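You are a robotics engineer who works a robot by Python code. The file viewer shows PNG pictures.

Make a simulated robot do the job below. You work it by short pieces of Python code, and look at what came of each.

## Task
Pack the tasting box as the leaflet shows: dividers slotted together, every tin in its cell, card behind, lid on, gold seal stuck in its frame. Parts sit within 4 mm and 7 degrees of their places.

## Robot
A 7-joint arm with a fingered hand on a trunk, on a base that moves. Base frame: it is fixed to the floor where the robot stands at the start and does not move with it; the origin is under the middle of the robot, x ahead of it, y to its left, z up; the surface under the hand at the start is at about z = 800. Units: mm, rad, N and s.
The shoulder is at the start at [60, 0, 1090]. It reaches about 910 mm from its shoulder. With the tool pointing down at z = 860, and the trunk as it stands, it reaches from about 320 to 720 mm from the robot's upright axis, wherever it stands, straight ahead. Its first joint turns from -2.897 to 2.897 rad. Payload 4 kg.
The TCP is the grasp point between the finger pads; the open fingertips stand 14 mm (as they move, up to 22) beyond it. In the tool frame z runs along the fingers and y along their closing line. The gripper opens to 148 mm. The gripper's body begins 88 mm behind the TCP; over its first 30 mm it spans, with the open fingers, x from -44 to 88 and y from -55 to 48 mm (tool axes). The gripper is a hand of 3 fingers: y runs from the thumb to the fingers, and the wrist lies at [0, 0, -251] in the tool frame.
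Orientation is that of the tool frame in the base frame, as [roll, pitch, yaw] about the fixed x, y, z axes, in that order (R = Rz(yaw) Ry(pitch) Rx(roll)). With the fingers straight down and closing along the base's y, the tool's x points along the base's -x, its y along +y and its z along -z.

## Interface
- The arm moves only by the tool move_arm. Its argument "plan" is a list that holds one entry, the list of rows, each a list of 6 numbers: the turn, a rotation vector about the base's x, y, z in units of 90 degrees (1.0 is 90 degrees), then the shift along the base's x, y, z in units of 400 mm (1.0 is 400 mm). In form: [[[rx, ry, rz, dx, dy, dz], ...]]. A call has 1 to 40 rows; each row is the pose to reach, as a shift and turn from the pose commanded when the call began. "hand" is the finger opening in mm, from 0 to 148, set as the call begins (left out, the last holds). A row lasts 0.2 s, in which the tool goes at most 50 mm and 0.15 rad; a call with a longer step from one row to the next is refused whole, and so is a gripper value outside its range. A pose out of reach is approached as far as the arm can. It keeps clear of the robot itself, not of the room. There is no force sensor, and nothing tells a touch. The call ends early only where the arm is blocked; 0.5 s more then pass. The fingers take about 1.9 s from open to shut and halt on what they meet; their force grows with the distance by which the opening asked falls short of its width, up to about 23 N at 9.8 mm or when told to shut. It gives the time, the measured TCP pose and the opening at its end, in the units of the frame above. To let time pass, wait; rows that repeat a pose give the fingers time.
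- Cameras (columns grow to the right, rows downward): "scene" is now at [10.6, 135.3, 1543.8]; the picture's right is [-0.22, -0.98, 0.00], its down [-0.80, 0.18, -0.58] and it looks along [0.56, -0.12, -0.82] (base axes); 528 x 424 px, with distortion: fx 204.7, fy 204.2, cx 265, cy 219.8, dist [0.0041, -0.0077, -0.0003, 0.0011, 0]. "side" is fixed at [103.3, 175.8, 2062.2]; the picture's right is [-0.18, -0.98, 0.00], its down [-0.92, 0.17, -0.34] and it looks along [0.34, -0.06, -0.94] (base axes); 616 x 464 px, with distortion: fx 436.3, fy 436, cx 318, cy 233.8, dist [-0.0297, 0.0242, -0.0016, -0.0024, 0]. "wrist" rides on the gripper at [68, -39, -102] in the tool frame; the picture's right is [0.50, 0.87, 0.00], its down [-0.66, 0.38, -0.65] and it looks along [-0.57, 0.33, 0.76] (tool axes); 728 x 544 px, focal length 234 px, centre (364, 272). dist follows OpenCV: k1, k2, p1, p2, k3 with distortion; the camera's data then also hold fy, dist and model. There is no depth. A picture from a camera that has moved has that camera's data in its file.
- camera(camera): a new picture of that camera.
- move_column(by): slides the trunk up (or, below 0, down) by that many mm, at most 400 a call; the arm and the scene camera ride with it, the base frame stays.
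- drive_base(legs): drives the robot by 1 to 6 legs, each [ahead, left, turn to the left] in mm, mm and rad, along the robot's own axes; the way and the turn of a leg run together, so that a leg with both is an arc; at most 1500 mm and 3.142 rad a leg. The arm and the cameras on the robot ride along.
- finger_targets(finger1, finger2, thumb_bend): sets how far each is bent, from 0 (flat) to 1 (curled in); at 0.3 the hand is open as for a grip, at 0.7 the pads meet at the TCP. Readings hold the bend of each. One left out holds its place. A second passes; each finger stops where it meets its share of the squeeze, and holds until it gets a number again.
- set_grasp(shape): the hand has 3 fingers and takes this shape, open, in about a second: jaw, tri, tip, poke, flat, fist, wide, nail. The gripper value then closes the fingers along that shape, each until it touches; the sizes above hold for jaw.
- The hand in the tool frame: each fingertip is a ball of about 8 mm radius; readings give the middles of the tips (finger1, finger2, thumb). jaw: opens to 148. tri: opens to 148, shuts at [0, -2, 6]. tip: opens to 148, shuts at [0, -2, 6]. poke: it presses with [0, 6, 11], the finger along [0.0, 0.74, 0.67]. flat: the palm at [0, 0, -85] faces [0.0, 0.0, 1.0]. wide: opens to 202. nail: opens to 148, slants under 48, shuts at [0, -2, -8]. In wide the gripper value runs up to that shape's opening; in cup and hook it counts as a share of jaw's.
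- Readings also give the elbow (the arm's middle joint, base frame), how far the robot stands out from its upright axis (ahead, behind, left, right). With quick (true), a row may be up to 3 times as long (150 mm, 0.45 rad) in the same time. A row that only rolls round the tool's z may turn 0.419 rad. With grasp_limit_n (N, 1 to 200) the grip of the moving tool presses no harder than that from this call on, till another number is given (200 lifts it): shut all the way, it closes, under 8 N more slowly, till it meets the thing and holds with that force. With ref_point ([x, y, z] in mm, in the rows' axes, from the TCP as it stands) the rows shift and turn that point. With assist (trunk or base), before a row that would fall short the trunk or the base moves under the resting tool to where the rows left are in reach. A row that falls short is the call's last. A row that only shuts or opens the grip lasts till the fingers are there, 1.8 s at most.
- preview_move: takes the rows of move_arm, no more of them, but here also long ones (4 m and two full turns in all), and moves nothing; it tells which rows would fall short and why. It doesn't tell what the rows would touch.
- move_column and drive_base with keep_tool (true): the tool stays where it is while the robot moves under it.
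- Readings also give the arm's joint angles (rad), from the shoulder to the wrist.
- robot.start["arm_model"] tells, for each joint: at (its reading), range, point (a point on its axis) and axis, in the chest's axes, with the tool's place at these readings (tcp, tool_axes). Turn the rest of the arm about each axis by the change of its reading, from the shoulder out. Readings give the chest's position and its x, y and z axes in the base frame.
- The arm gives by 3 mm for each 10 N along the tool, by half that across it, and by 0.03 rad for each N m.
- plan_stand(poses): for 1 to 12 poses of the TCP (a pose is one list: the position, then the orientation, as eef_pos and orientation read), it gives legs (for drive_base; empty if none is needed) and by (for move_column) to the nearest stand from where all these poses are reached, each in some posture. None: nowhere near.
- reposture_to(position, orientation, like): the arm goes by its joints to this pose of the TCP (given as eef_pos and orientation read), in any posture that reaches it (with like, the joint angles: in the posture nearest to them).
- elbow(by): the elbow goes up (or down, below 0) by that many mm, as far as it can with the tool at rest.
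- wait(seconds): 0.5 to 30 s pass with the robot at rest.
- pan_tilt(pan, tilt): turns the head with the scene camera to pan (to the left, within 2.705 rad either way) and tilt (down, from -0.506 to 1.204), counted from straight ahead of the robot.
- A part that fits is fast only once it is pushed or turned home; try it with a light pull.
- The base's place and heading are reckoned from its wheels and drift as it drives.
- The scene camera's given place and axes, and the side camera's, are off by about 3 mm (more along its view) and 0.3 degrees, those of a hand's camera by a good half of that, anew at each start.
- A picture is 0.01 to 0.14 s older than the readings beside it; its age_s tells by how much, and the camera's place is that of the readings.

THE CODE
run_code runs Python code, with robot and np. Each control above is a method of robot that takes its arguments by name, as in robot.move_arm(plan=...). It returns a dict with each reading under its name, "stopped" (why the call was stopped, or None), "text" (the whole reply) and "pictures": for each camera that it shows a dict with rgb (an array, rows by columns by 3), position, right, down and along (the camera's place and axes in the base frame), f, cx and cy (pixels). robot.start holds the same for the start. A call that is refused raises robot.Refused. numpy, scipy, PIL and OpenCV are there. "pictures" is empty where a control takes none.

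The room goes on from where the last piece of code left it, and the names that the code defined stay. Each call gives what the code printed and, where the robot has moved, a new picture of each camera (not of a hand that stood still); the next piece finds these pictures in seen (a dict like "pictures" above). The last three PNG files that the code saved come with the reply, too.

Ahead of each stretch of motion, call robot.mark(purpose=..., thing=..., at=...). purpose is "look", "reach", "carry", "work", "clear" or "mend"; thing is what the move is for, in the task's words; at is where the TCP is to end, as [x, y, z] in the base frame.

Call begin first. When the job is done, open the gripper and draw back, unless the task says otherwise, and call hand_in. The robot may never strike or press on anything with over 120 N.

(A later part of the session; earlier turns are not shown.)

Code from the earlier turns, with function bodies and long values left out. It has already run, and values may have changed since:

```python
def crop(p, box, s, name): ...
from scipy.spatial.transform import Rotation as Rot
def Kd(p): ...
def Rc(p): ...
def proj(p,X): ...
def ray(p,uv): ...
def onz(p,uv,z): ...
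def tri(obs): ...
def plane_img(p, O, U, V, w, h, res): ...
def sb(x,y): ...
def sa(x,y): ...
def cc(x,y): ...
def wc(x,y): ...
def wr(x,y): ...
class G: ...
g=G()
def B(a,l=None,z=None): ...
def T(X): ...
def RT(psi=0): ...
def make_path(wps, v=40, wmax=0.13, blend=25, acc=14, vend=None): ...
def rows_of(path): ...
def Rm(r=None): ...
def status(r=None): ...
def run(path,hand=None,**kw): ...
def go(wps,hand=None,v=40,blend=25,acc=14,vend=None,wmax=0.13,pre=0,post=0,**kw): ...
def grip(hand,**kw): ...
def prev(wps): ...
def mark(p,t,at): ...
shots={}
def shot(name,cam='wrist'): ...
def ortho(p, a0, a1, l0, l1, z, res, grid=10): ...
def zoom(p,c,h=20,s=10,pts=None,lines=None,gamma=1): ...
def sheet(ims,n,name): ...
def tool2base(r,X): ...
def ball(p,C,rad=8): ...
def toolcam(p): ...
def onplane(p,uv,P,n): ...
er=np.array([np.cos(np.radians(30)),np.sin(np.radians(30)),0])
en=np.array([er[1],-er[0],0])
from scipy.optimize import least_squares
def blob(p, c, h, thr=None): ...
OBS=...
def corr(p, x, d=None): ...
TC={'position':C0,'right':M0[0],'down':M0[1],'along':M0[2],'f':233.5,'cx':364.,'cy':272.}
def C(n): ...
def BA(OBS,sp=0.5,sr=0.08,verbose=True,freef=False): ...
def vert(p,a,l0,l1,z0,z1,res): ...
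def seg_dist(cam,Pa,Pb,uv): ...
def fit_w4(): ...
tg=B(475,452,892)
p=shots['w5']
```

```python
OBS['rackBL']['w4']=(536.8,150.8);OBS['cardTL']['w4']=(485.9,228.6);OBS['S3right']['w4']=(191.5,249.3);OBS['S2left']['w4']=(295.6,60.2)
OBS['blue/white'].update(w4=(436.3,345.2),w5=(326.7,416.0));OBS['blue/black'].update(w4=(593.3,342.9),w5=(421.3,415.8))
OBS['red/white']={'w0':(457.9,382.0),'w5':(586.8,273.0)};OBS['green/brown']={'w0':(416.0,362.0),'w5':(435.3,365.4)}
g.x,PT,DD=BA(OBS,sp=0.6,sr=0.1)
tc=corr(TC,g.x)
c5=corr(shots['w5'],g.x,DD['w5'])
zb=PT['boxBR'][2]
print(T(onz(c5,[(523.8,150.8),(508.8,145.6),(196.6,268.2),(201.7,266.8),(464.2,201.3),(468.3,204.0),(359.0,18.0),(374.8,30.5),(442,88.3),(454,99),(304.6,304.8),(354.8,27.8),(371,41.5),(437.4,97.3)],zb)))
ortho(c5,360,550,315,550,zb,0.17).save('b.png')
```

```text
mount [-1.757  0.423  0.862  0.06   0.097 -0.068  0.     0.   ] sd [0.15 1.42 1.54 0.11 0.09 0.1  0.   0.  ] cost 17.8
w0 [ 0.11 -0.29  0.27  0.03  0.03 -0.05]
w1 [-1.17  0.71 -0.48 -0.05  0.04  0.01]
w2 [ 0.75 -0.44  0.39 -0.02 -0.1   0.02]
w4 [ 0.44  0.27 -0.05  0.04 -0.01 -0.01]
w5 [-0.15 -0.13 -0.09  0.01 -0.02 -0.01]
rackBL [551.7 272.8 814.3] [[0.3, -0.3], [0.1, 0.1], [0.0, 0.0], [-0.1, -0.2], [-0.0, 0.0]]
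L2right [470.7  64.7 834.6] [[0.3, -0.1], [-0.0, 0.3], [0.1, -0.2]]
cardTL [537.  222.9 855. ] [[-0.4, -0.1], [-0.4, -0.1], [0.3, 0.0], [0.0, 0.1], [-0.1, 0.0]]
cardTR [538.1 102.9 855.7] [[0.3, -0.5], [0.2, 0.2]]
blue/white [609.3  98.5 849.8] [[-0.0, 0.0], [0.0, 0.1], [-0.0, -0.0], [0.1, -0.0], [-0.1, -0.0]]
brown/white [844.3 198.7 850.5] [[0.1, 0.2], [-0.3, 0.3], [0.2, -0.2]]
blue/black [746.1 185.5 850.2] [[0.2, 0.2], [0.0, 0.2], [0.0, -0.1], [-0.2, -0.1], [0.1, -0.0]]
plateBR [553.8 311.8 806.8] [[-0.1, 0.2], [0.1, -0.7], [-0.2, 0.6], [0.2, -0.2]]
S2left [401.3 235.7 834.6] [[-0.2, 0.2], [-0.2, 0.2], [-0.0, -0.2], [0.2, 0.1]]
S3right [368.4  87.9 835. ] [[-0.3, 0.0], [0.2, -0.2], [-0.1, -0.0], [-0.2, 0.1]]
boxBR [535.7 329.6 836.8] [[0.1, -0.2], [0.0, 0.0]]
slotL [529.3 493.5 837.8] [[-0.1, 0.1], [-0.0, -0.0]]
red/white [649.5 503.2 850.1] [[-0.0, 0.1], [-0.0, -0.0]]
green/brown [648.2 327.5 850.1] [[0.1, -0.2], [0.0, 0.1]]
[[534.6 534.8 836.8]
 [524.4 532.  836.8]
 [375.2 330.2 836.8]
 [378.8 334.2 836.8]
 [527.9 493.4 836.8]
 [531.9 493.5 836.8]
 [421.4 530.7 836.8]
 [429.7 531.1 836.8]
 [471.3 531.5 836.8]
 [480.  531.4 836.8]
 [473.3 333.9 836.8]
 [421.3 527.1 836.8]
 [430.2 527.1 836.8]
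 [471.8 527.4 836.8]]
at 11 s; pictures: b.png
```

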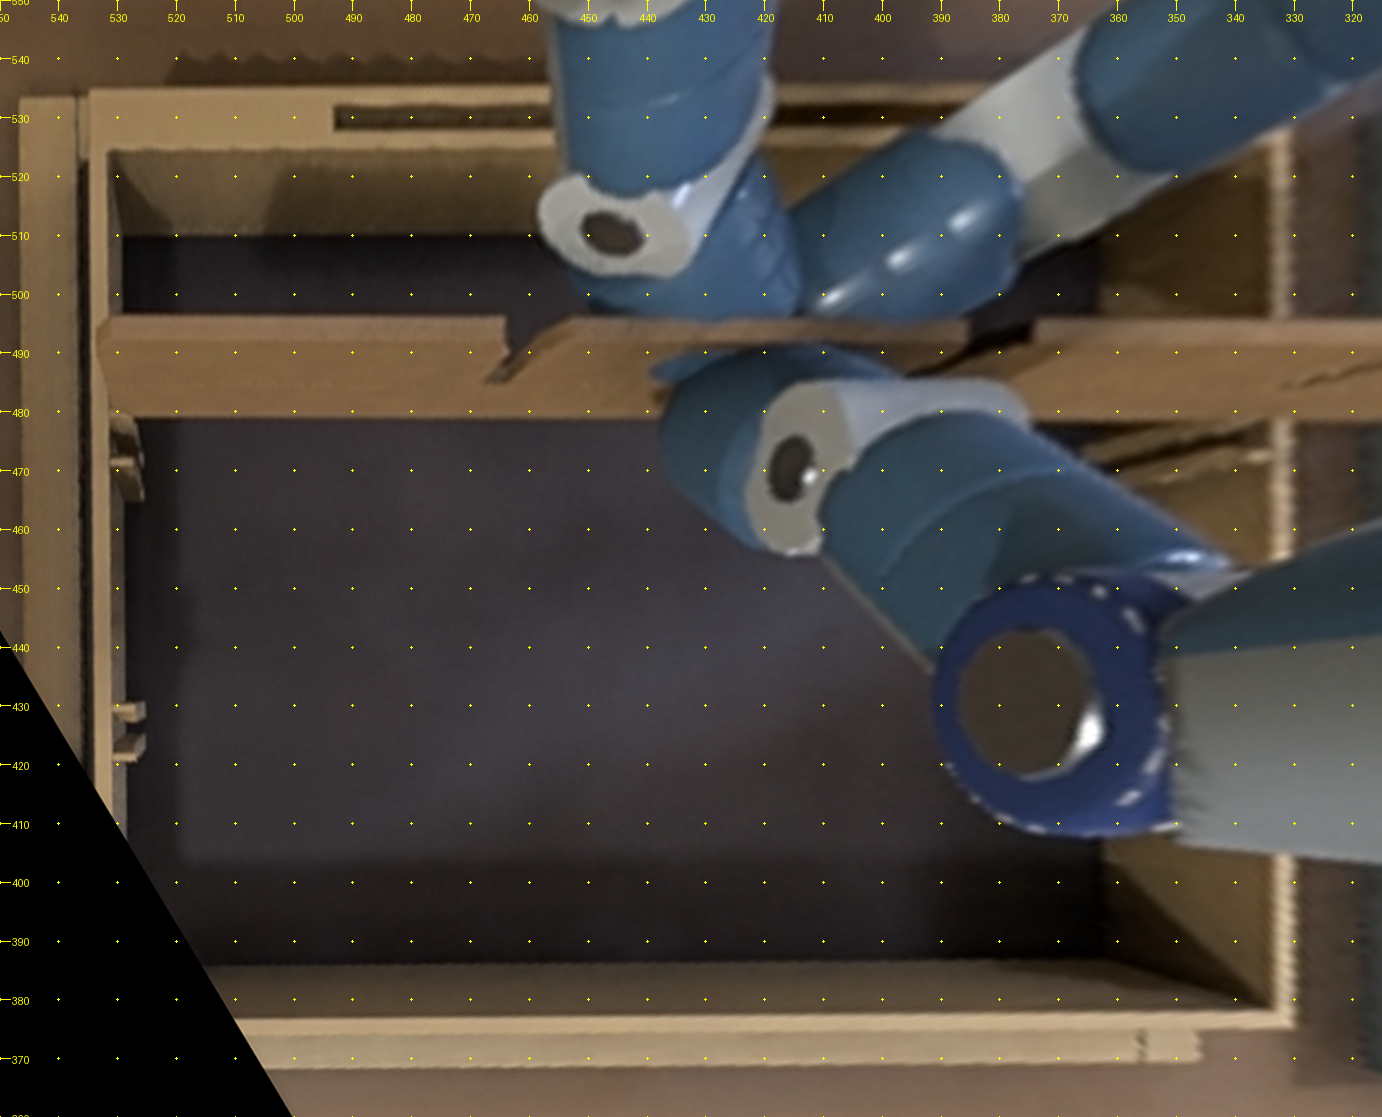

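```python
def tool_from_cam(c):
    # tool pose (R,p) in the frame in which corrected camera c lives
    R=Rc(c).T@Rc(tc); return Rot.from_matrix(R), c['position']-R@tc['position']
Rt,pt=tool_from_cam(c5)
plate=dict(p=np.array([-20.36,-2.9,-3.48]),R=Rot.from_rotvec(np.radians([0.32,0.23,0.78])))
def plate_pts(Rt,pt,pl,X): return Rt.apply(pl['R'].apply(X)+pl['p'])+pt
print(T(pt),T(plate_pts(Rt,pt,plate,[[97.7,0,0],[0,0,0],[-97.7,0,0],[97.7,0,29],[0,0,29],[-97.7,0,29]])))
e=T(plate_pts(Rt,pt,plate,[[97.7,0,15],[0,0,15],[-97.7,0,15]]))
yaw=np.degrees(np.arctan2(e[2,0]-e[0,0],e[0,1]-e[2,1]));print('yaw',yaw)
d=np.array([476.1,432.5])-e[1,:2];print(d)
cur=T(g.p);psi=1.0+0.3-yaw
tg=B(cur[0]+d[0]-0.1,cur[1]+d[1],867)
go([(tg,RT(psi))],v=15,acc=5)
g.psi=psi
p=shot('w6');p=C('w6')
ortho(p,440,540,315,550,zb,0.17).save('b.png')
sheet([zoom(p,(455,105),30,10),zoom(p,(305,325),30,10)],2,'a.png')
```

```text
[474.3 450.5 890.3] [[471.5 527.8 894.1]
 [471.7 430.1 893.8]
 [472.  332.4 893.4]
 [471.2 527.9 865.1]
 [471.4 430.2 864.8]
 [471.7 332.5 864.4]]
yaw 0.14661119360569477
[4.5 2.4]
t 12.0 T [479.4 455.3 866. ] err [ 0.   0.9 -1. ] rot err deg [-0.    0.26 -0.18] open 2.2 stop None
  tips [[4.3, 4.9, 4.9], [-4.8, 5.1, 4.3], [0.0, -9.0, 5.0]] q [-0.803, 1.052, -0.333, 1.016, 0.323, 1.122, 0.639] chest [-0.7, -0.1, 1088.0]
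at 12 s; pictures: scene, wrist, side, b.png, a.png
```

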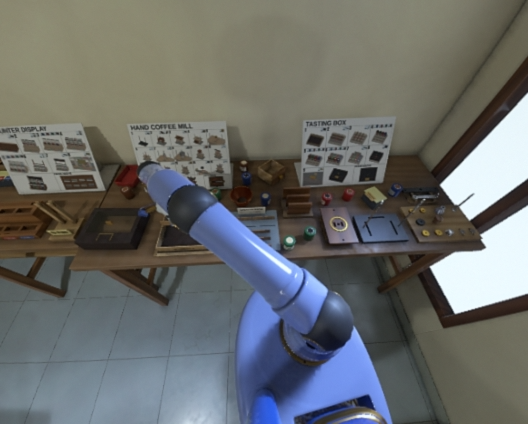

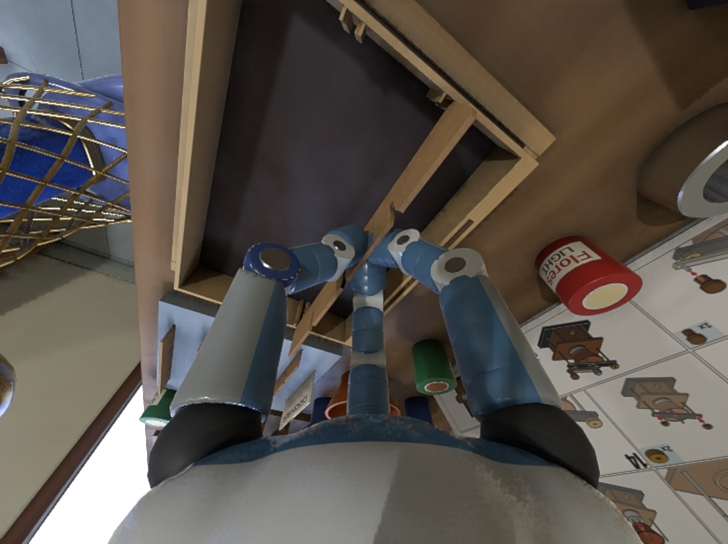

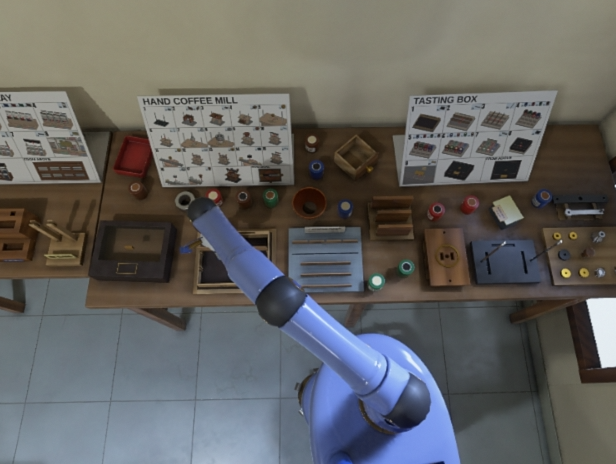

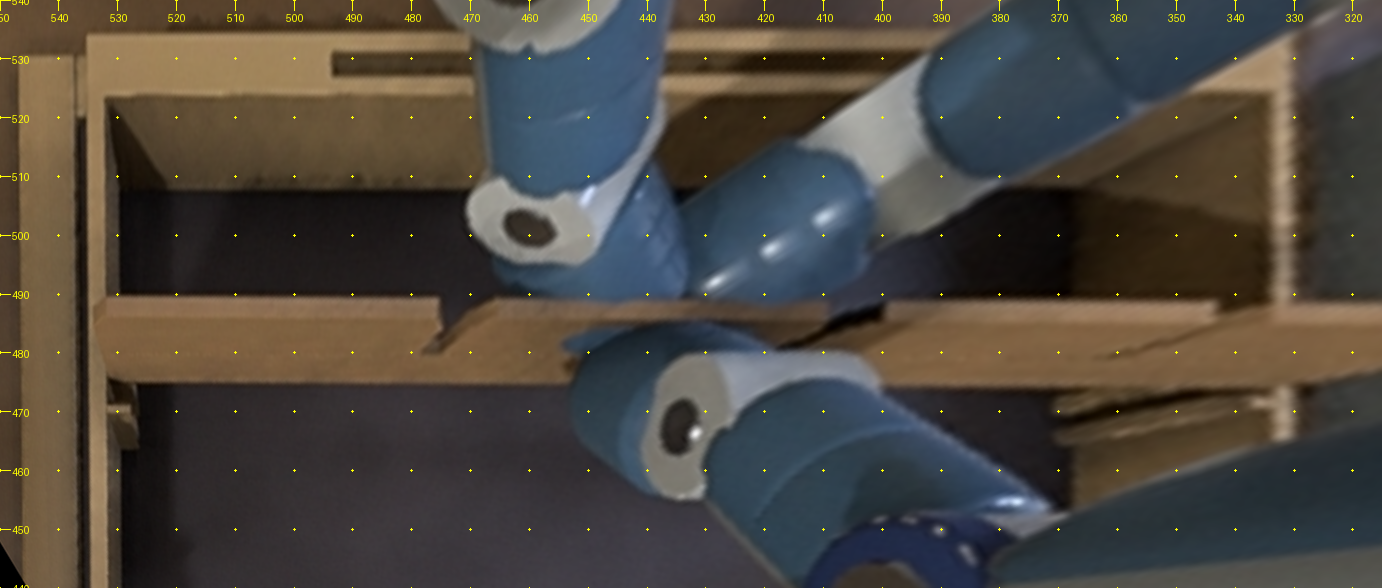

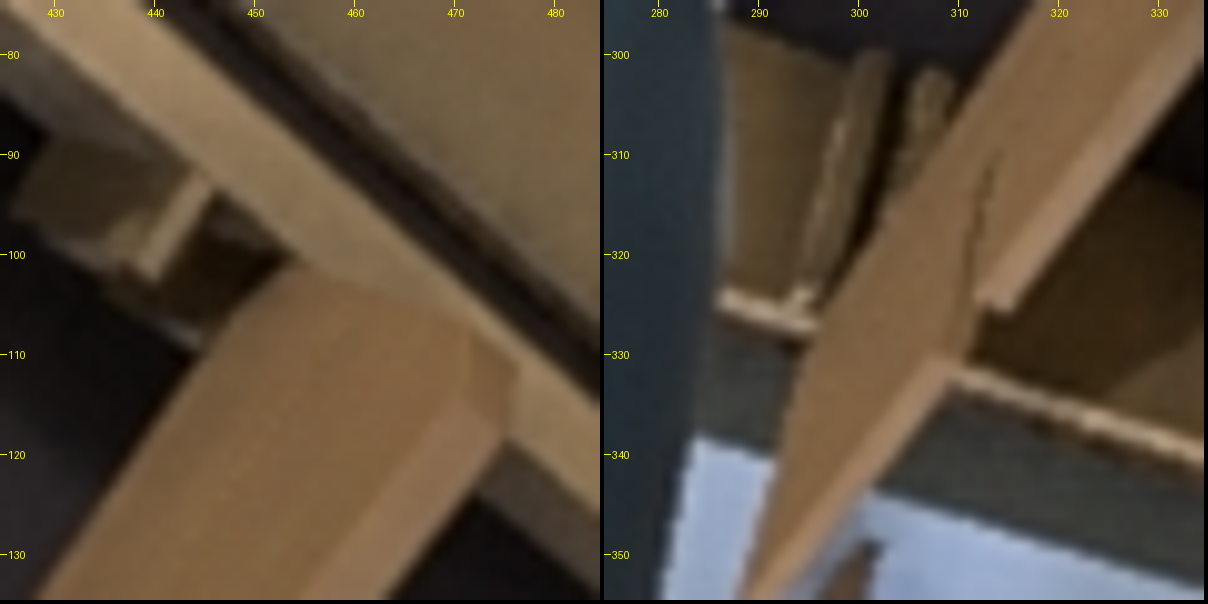

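```python
Rt,pt=tool_from_cam(C('w6'));print(T(plate_pts(Rt,pt,plate,[[97.7,0,29],[0,0,29],[-97.7,0,29]])))
cur=T(g.p);g.psi+=0.45
a_,l_=cur[0],cur[1]-0.5
go([(B(a_,l_,863),RT(g.psi)),(B(a_,l_,833.5),RT(g.psi))],v=7,acc=3,blend=2)
p=shot('w7');p=C('w7')
ortho(p,440,540,315,550,zb,0.17).save('b.png')
sheet([zoom(p,(465,110),30,10),zoom(p,(295,345),30,10)],2,'a.png')
```

```text
[[474.2 530.9 841. ]
 [474.4 433.2 840.4]
 [474.6 335.5 839.9]]
t 13.7 T [479.5 453.3 833.4] err [ 0.1 -0.6 -0.1] rot err deg [-0.01  0.21 -0.17] open 2.2 stop None
  tips [[4.3, 4.9, 4.9], [-4.8, 5.1, 4.3], [0.0, -9.0, 5.0]] q [-0.798, 1.1, -0.319, 1.025, 0.328, 1.066, 0.627] chest [-0.9, -0.2, 1088.0]
at 14 s; pictures: scene, wrist, side, b.png, a.png
```

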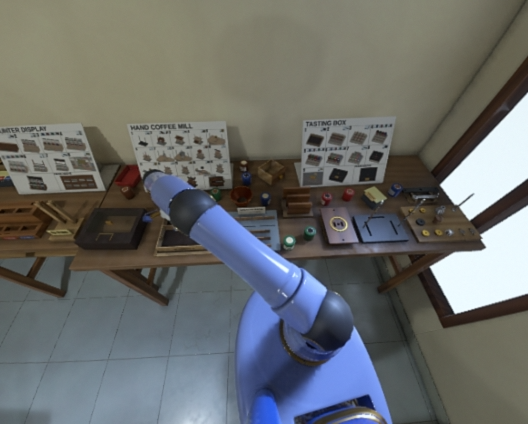

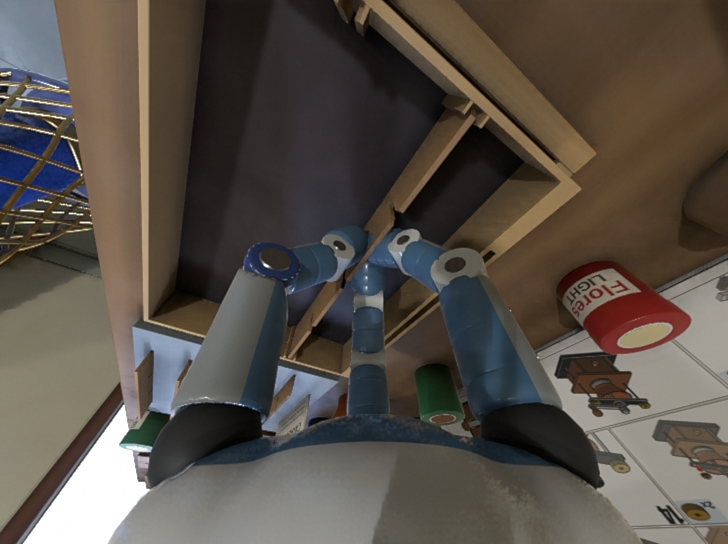

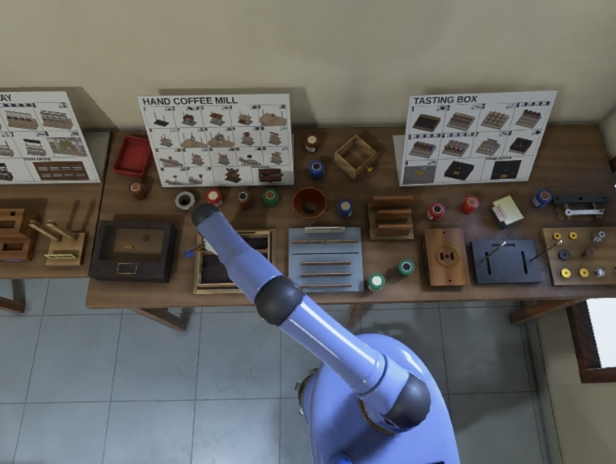

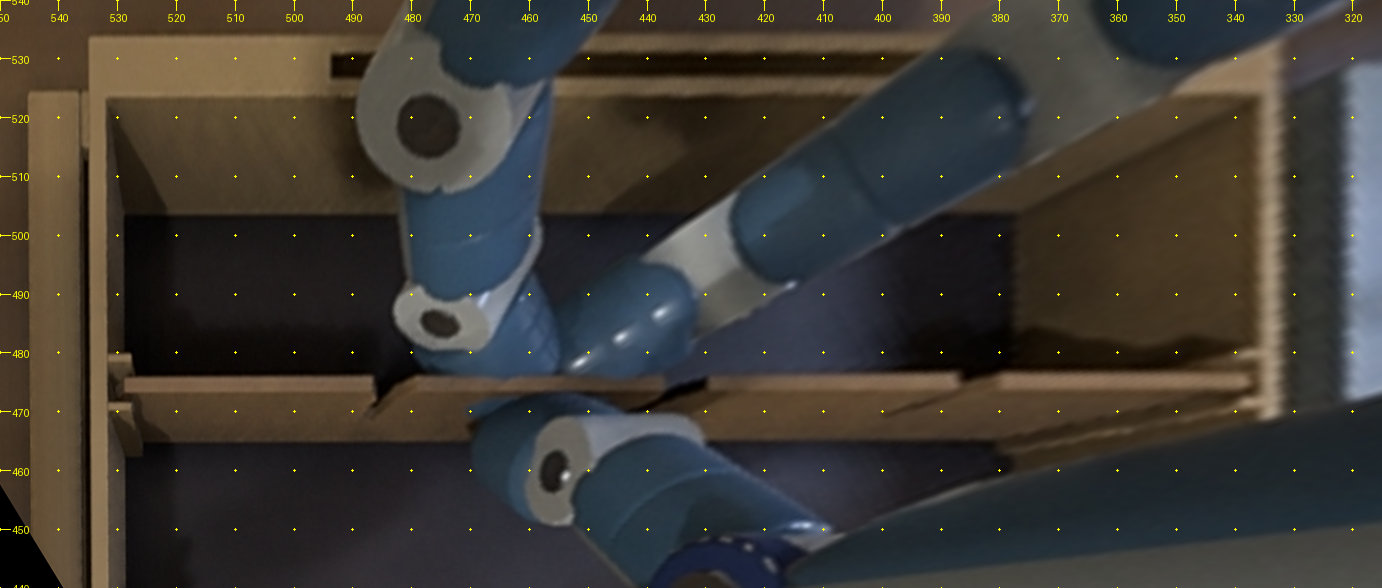

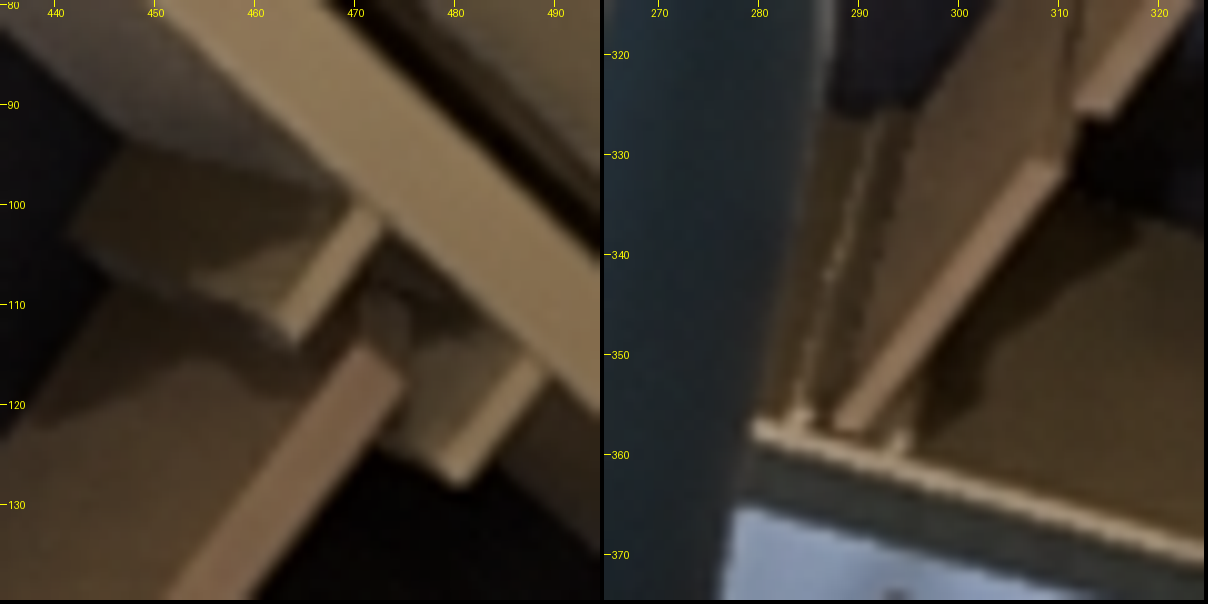

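```python
for nm,pts in (('w2',[(421.4,227.4,8),(479.6,254.1,11)]),('w4',[(403.0,239.3,8),(455,264.3,11)])):
    for u,v,off in pts:
        X=onplane(tc,[(u,v)],en*off,en)[0];print(nm,'radial',round(X@er,1),'z',round(X[2],1))
mark('work','long divider',B(a_,l_,831.5))
go([(B(a_,l_,831.5),RT(g.psi))],v=4,acc=2)
shot('w8')
mark('clear','long divider',B(a_,l_,880))
grip(16)
g.place1=(a_,l_,g.psi)
mark('reach','long divider',B(507.2,184,836))
go([(B(a_,l_,890),RT(g.psi)),(B(505,250,900),RT(0.5)),(B(506.5,184,890),RT(0.3)),(B(507.2,184,868),RT(0.3))],v=40,blend=25,vend=6)
p=shot('w9');p=C('w9')
ortho(p,470,560,40,290,835,0.18).save('b.png')
sheet([zoom(shots['w8'],(465,110),30,10),zoom(shots['w8'],(295,345),30,10)],2,'a.png')
```

```text
w2 radial 33.3 z -7.5
w2 radial 47.5 z -41.2
w4 radial 23.8 z -10.1
w4 radial 39.5 z -41.5
t 14.2 T [479.4 453.4 833.1] err [ 0.  -0.5  1.6] rot err deg [ 0.11  0.21 -0.17] open 2.2 stop None
  tips [[4.3, 4.9, 4.9], [-4.8, 5.1, 4.3], [0.0, -9.0, 5.0]] q [-0.798, 1.101, -0.318, 1.023, 0.328, 1.065, 0.625] chest [-1.1, -0.3, 1088.0]
t 15.4 T [479.7 453.  831.1] err [ 0.3 -0.9 -0.4] rot err deg [-0.01  0.21 -0.17] open 17.0 stop None
  tips [[13.5, 8.6, 6.7], [-12.8, 8.2, 6.1], [-0.1, -16.3, 5.8]] q [-0.798, 1.103, -0.318, 1.023, 0.328, 1.061, 0.627] chest [-0.8, -0.1, 1087.9]
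t 18.6 T [507.4 184.8 865.3] err [ 0.2  0.8 -2.7] rot err deg [ 0.23 -0.09  0.16] open 16.8 stop None
  tips [[14.5, 8.2, 6.5], [-13.8, 7.6, 6.2], [-0.1, -16.3, 5.8]] q [-0.464, 0.691, -0.347, 1.745, 0.325, 0.757, 0.11] chest [-0.8, -0.2, 1088.5]
at 19 s; pictures: scene, wrist, side, b.png, a.png
```

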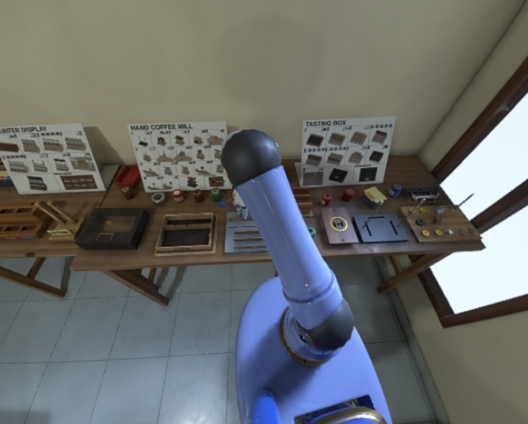

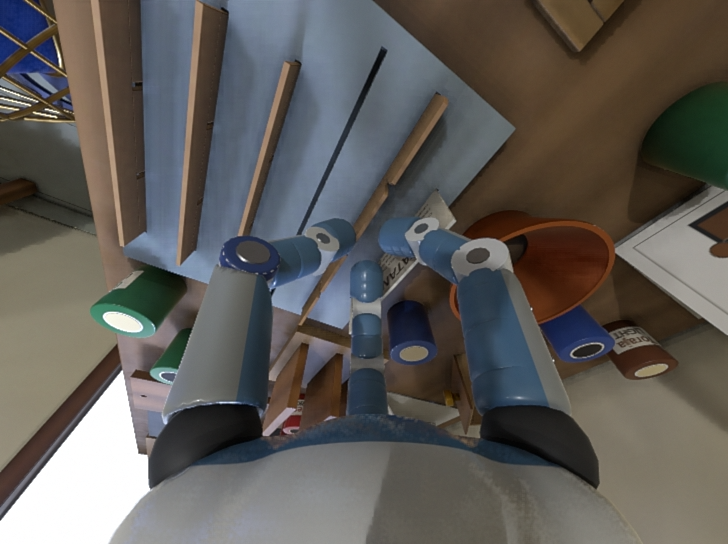

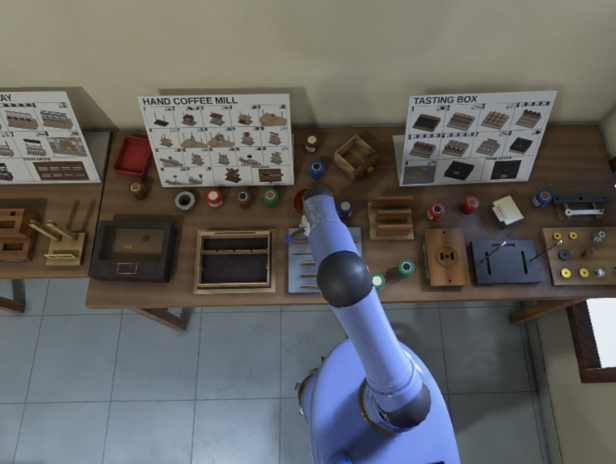

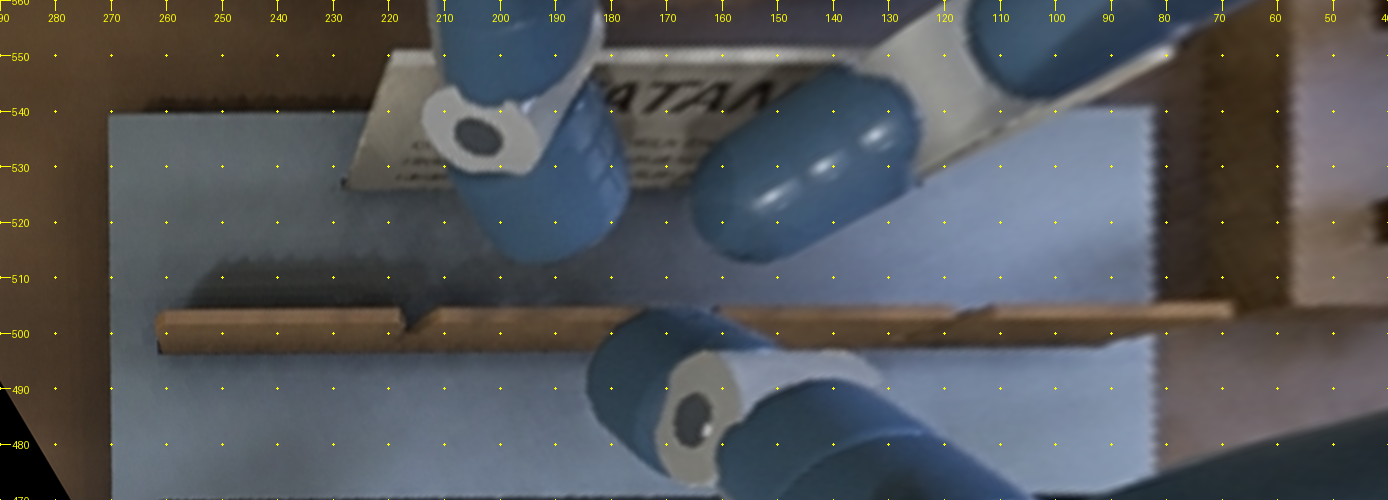

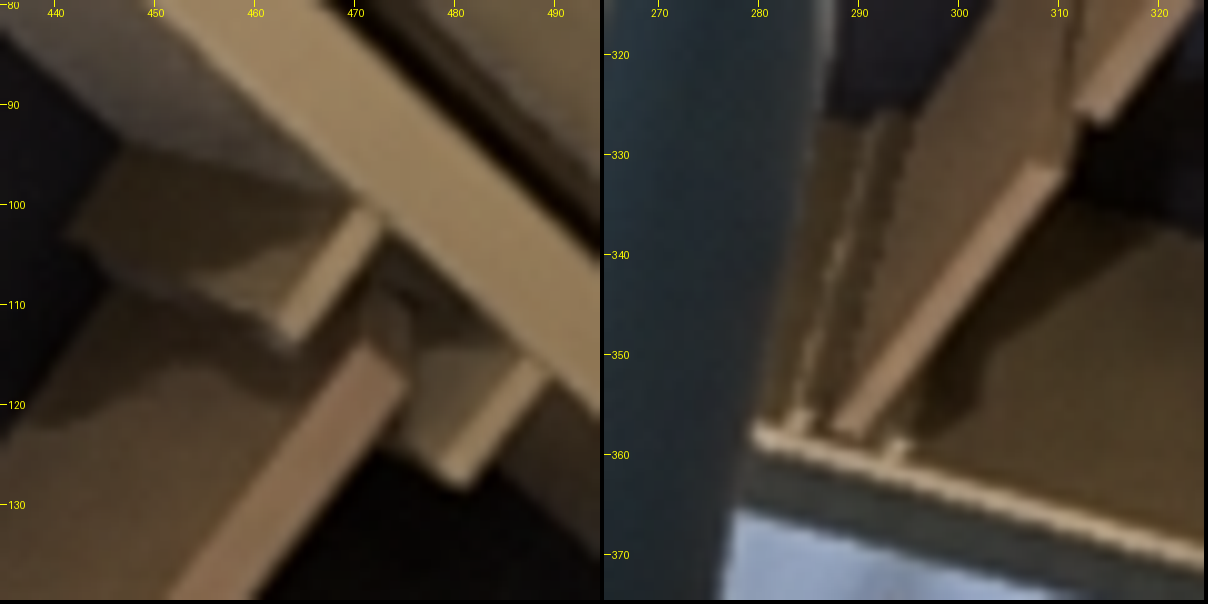

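```python
Rt,pt=tool_from_cam(C('w9'));print(T(pt))
d=np.array([503.5+2.7,164.2+20.4])-T(pt)[:2];print(d)
cur=T(g.p)
ga,gl=cur[0]+d[0],cur[1]+d[1]
go([(B(ga,gl,836.3),RT(0.3))],v=15,acc=6,vend=4)
p=shot('w10')
crop(p,(250,60,560,400),3,'a.png')
Rt,pt=tool_from_cam(C('w10'));print(T(pt))
ortho(C('w10'),470,560,40,290,835,0.18).save('b.png')
```

```text
[506.  184.8 864.7]
[ 0.2 -0.2]
t 19.9 T [507.6 183.1 835.3] err [ 0.2 -0.7 -1. ] rot err deg [ 0.12 -0.09  0.16] open 16.8 stop None
  tips [[14.5, 8.2, 6.5], [-13.8, 7.6, 6.2], [-0.1, -16.3, 5.8]] q [-0.442, 0.75, -0.321, 1.751, 0.346, 0.693, 0.091] chest [-0.8, -0.2, 1088.5]
[506.6 182.3 834.2]
at 20 s; pictures: scene, wrist, side, a.png, b.png
```

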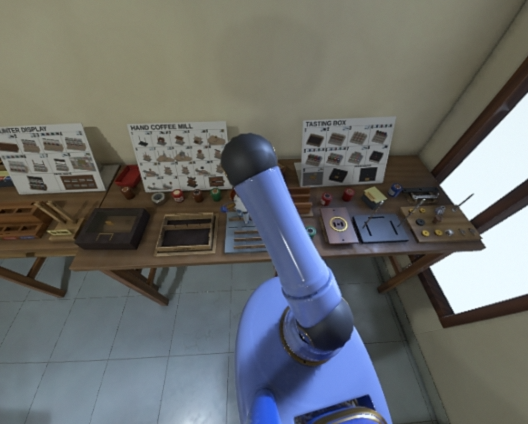

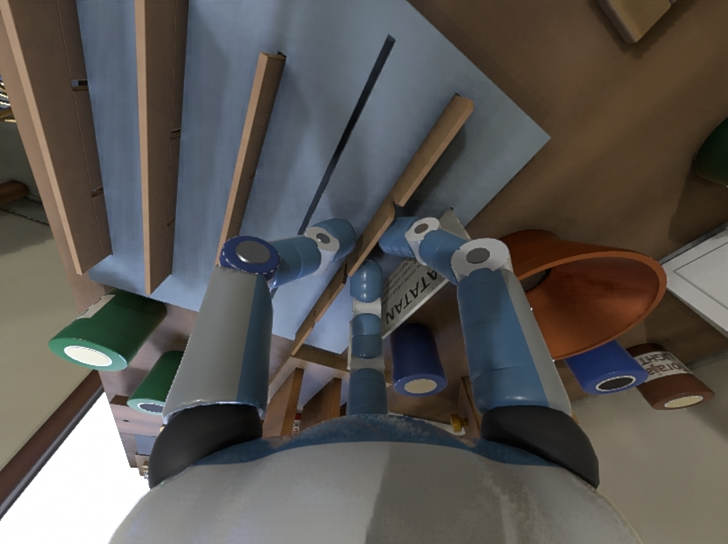

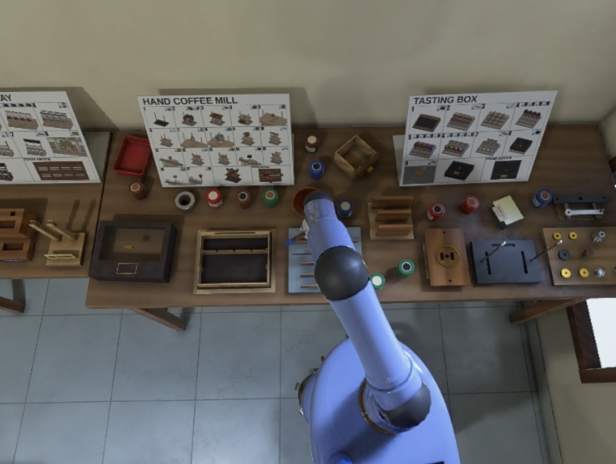

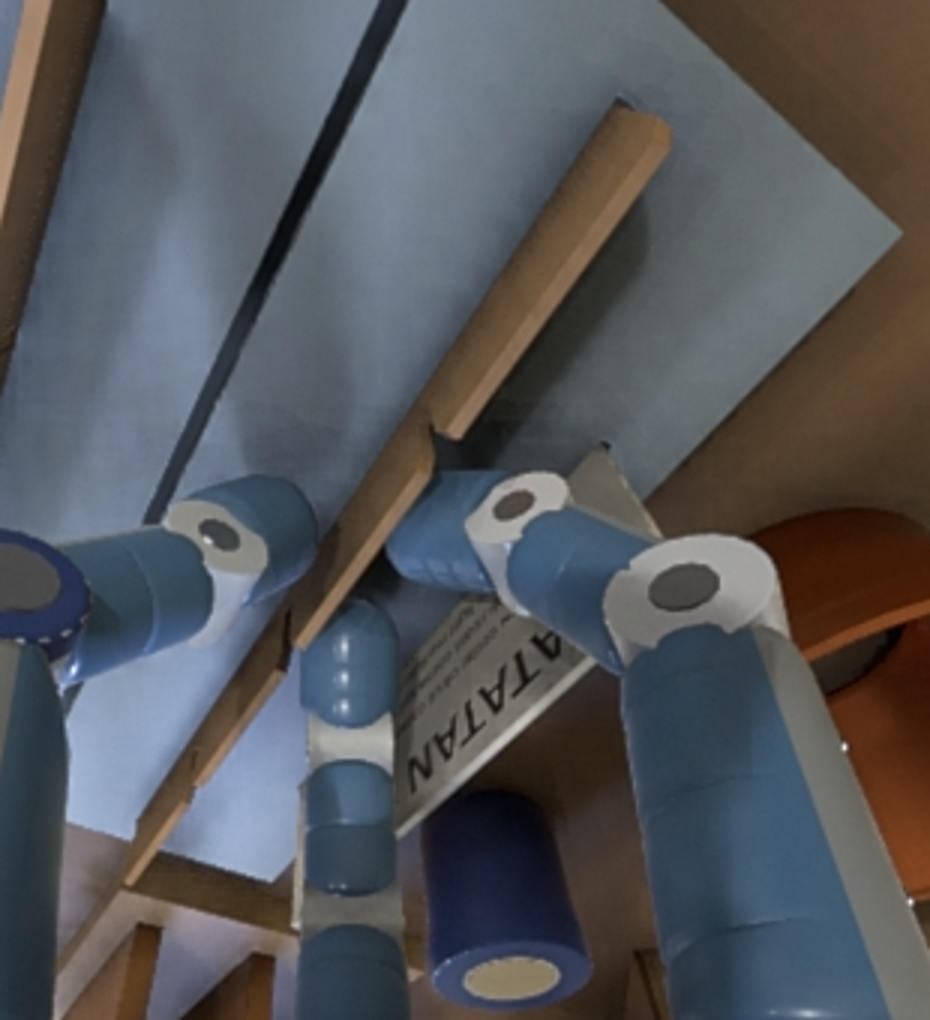

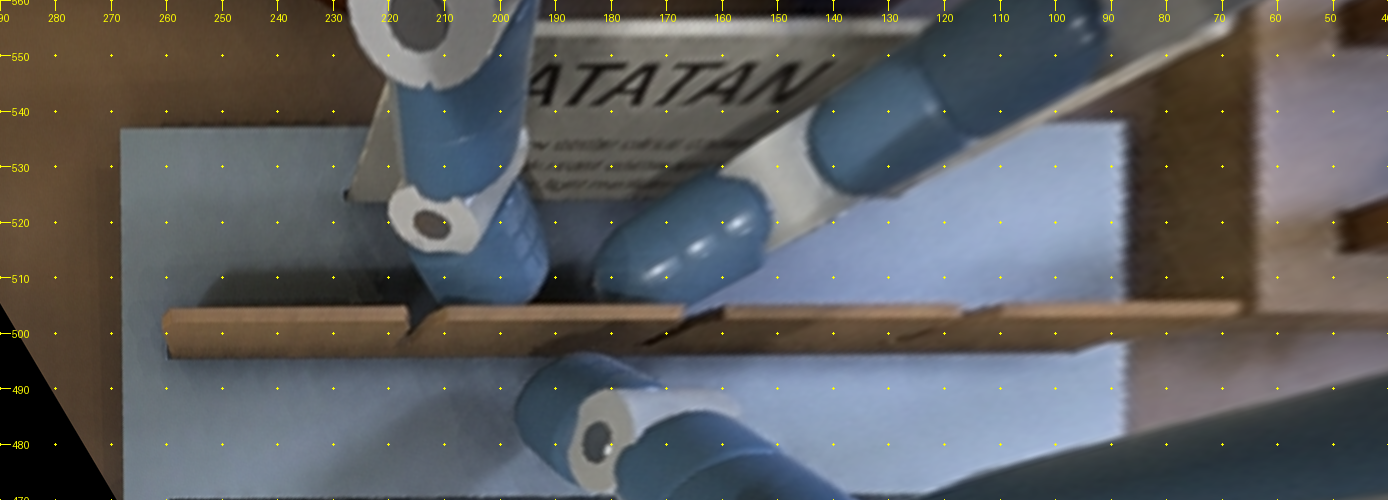

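```python
grip(0)
mark('carry','long divider',B(429.4,453.5,832))
go([(B(ga,gl,862),RT(0.3)),(B(ga-8,gl+10,897),RT(0.3)),(B(440,400,902),RT(1.2)),(B(429.4,453.5,890),RT(1.5)),(B(429.4,453.5,871),RT(1.5))],v=38,blend=18,acc=6,vend=5)
p=shot('w11');p=C('w11')
ortho(p,390,490,315,550,zb,0.17).save('b.png')
sheet([zoom(p,(463,112),22,12),zoom(p,(295,345),22,12),zoom(p,(395,215),22,12),zoom(p,(345,280),22,12),zoom(p,(315,318),22,12)],3,'a.png')
```

```text
t 21.0 T [507.6 183.3 835.6] err [ 0.2 -0.5 -0.7] rot err deg [ 0.12 -0.21  0.16] open 0.9 stop None
  tips [[4.9, 3.7, 5.2], [-5.4, 3.6, 4.3], [0.1, -8.5, 5.5]] q [-0.442, 0.75, -0.321, 1.751, 0.346, 0.693, 0.091] chest [-0.8, -0.2, 1088.5]
t 24.6 T [429.  454.6 872. ] err [-0.4  1.1  1. ] rot err deg [ 0.   -0.15 -0.07] open 1.0 stop None
  tips [[4.9, 3.7, 5.2], [-5.4, 3.6, 4.3], [-0.2, -8.1, 5.6]] q [-0.892, 0.929, -0.319, 1.248, 0.302, 1.011, 0.672] chest [1.2, 0.6, 1089.3]
at 25 s; pictures: scene, wrist, side, b.png, a.png
```

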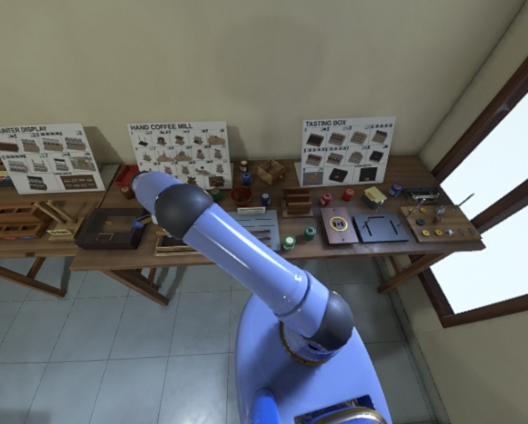

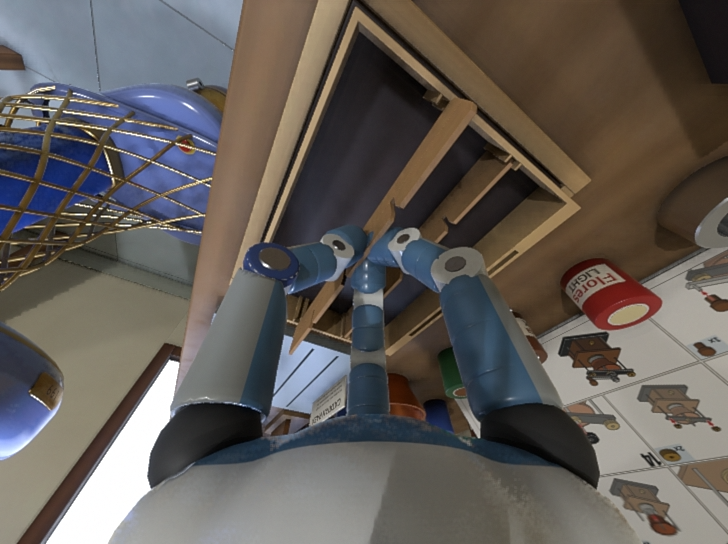

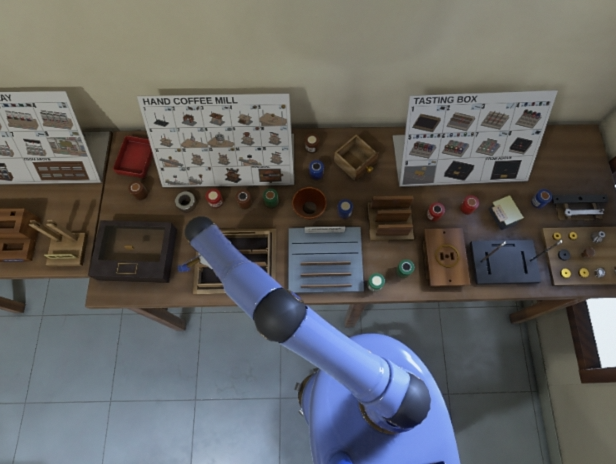

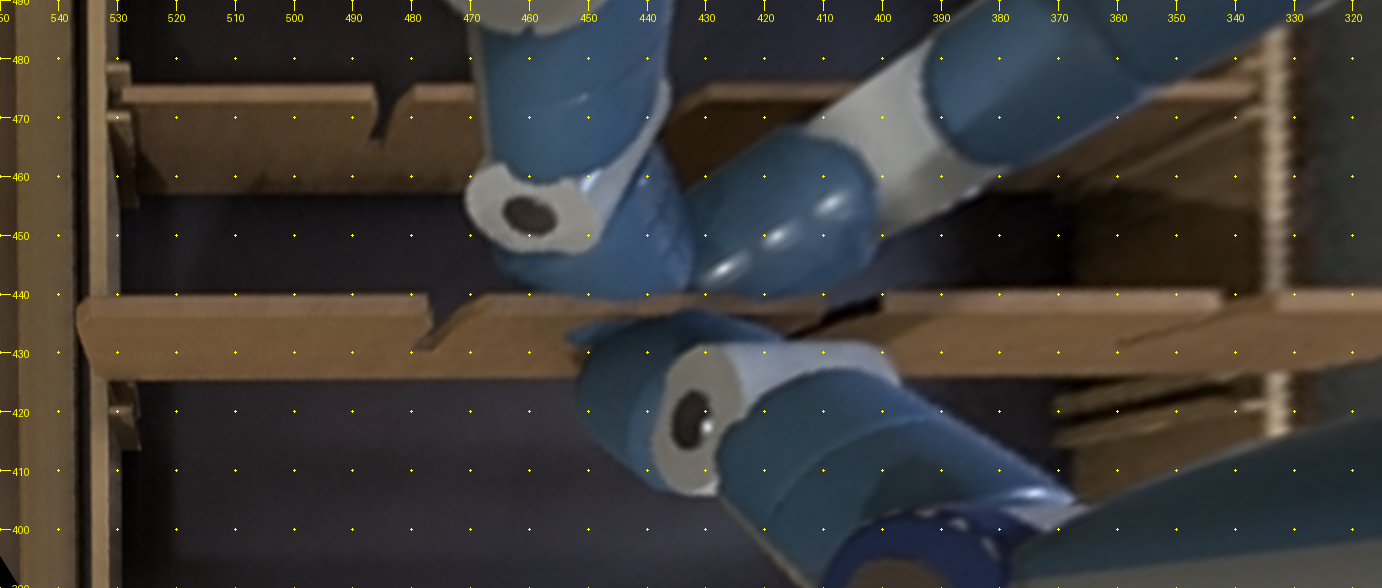

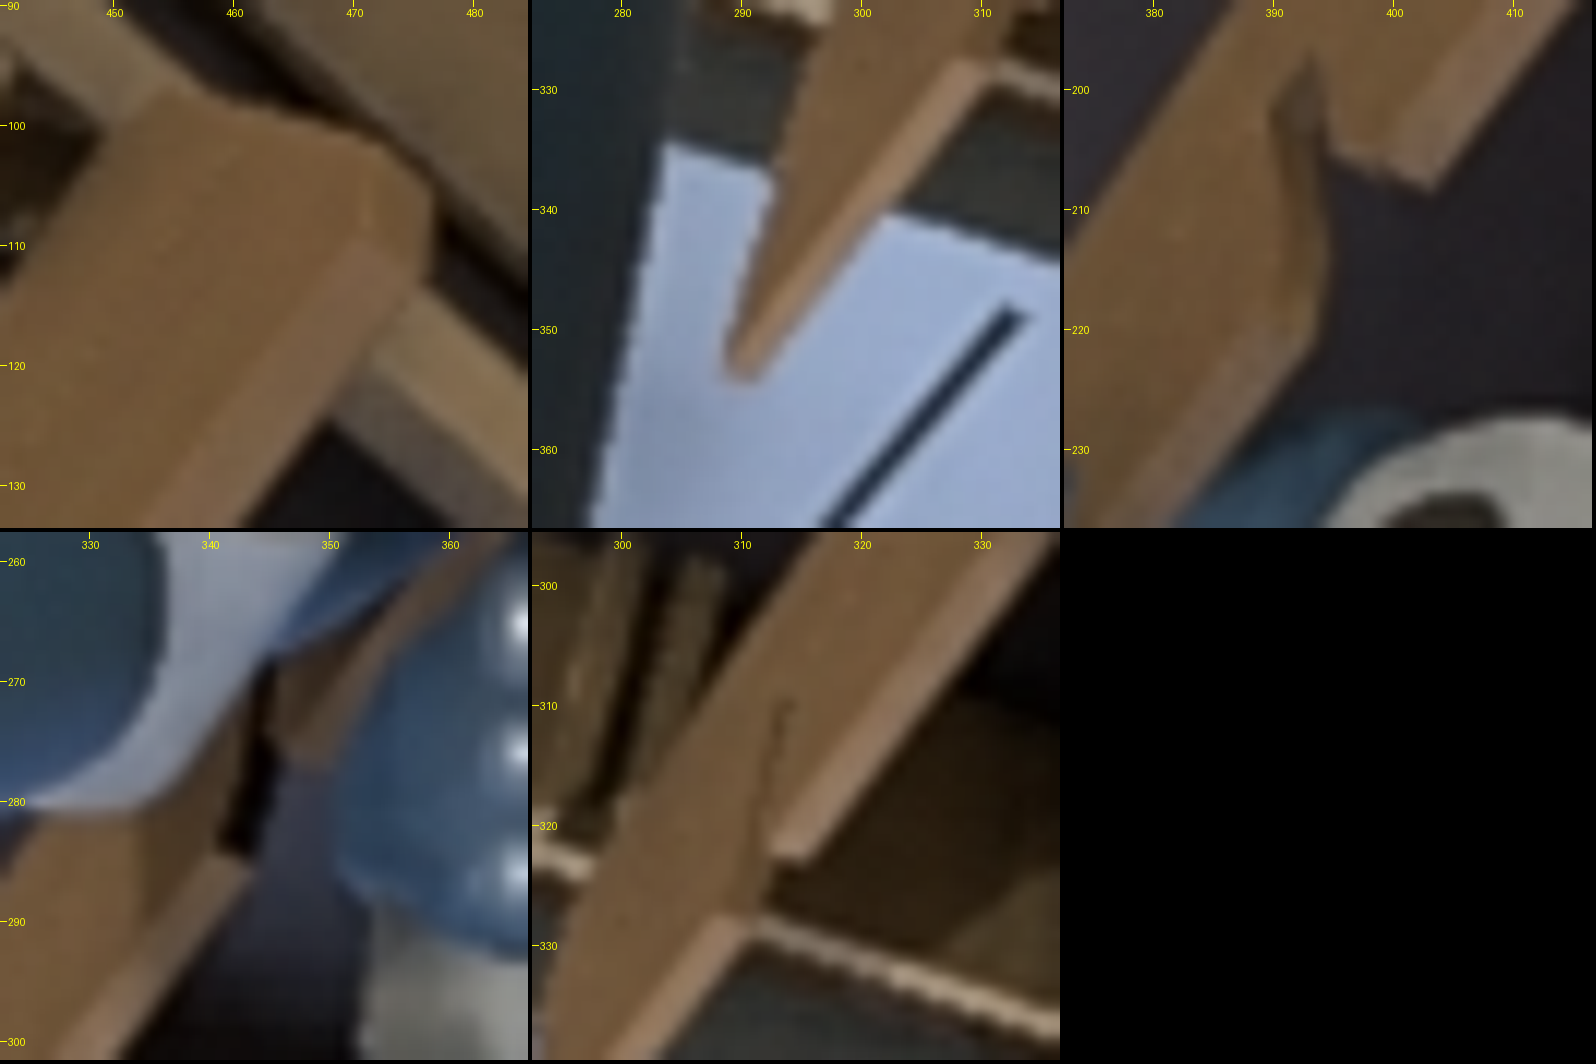

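```python
def fit_long(pts,left,right,bottom):
    t=2.3;H=28.4;Lh=97.67
    def f(z):
        R=Rot.from_rotvec(np.radians(z[3:6]));W=lambda X:R.apply(X)+z[:3];r=[]
        for x,a,b in pts:
            r+=list(proj(tc,W([x,-t/2,0]))[0]-a)+list(proj(tc,W([x,t/2,0]))[0]-b)
        r+=list(seg_dist(tc,W([Lh,-t/2,0]),W([Lh,-t/2,H]),left))
        r+=list(seg_dist(tc,W([-Lh,-t/2,0]),W([-Lh,-t/2,H]),right))
        r+=list(seg_dist(tc,W([Lh,-t/2,H]),W([-Lh,-t/2,H]),bottom))
        return np.array(r)
    s_=least_squares(f,[-20,-2,0,0,0,0]);print(np.round(s_.x,2),np.round(s_.fun,1))
    return dict(p=s_.x[:3],R=Rot.from_rotvec(np.radians(s_.x[3:])))
plate=fit_long([(95.84,(470.5,109.3),(475.5,113)),(53.6,(399.3,206),(403.2,208.5)),(-3.6,(340.5,284),(343.8,286)),(-46.4,(312.3,322.2),(315.5,323.3)),(-53.6,(308,327.3),(311,328)),(-95.84,(288.7,353.5),(291.3,354.6))],
 [(471,101.5),(461,98.5)],[(289,350),(292.5,338),(295.5,326)],[(441,113),(373,212),(316.5,296),(302,317)])
Rt,pt=tool_from_cam(C('w11'));print(T(pt),T(plate_pts(Rt,pt,plate,[[97.7,0,28.4],[0,0,28.4],[-97.7,0,28.4],[0,0,0]])))
```

```text
[-19.16  -3.25  -2.22  -0.27   0.41   0.9 ] [ 0.6 -0.5  0.2 -0.1 -0.7  0.1 -0.5  0.   0.1  0.   0.2 -0.5 -0.  -0.2
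 -0.2 -0.2  0.3  0.   0.3  0.3 -0.1  0.3 -0.   0.   0.5  0.3 -0.1  0.1
 -0.2 -0.2  0.3 -0.3 -0.1]
[427.7 454.2 870.1] [[424.1 532.9 844.7]
 [425.  435.2 843.8]
 [425.9 337.5 842.9]
 [424.9 434.9 872.2]]
at 25 s; pictures: none, as the robot has not moved
```

```python
a_,l_=429.3,451.5;psi=1.35
Rp=Rot.from_rotvec(np.radians(-0.35)*g.W[:,0])*RT(psi)
go([(B(a_,l_,865),Rp),(B(a_,l_,832.5),Rp)],v=8,acc=3,blend=3)
p=shot('w12');p=C('w12')
ortho(p,370,540,315,550,zb,0.17).save('b.png')
sheet([zoom(p,(465,110),30,10),zoom(p,(295,345),30,10)],2,'a.png')
```

```text
t 26.2 T [429.8 450.8 833.6] err [ 0.5 -0.7  1.1] rot err deg [-0.05 -0.1   0.2 ] open 1.0 stop None
  tips [[4.9, 3.7, 5.2], [-5.1, 3.7, 4.5], [-0.2, -8.1, 5.6]] q [-0.897, 0.991, -0.33, 1.255, 0.333, 0.953, 0.653] chest [-0.1, 0.2, 1088.4]
at 26 s; pictures: scene, wrist, side, b.png, a.png
```

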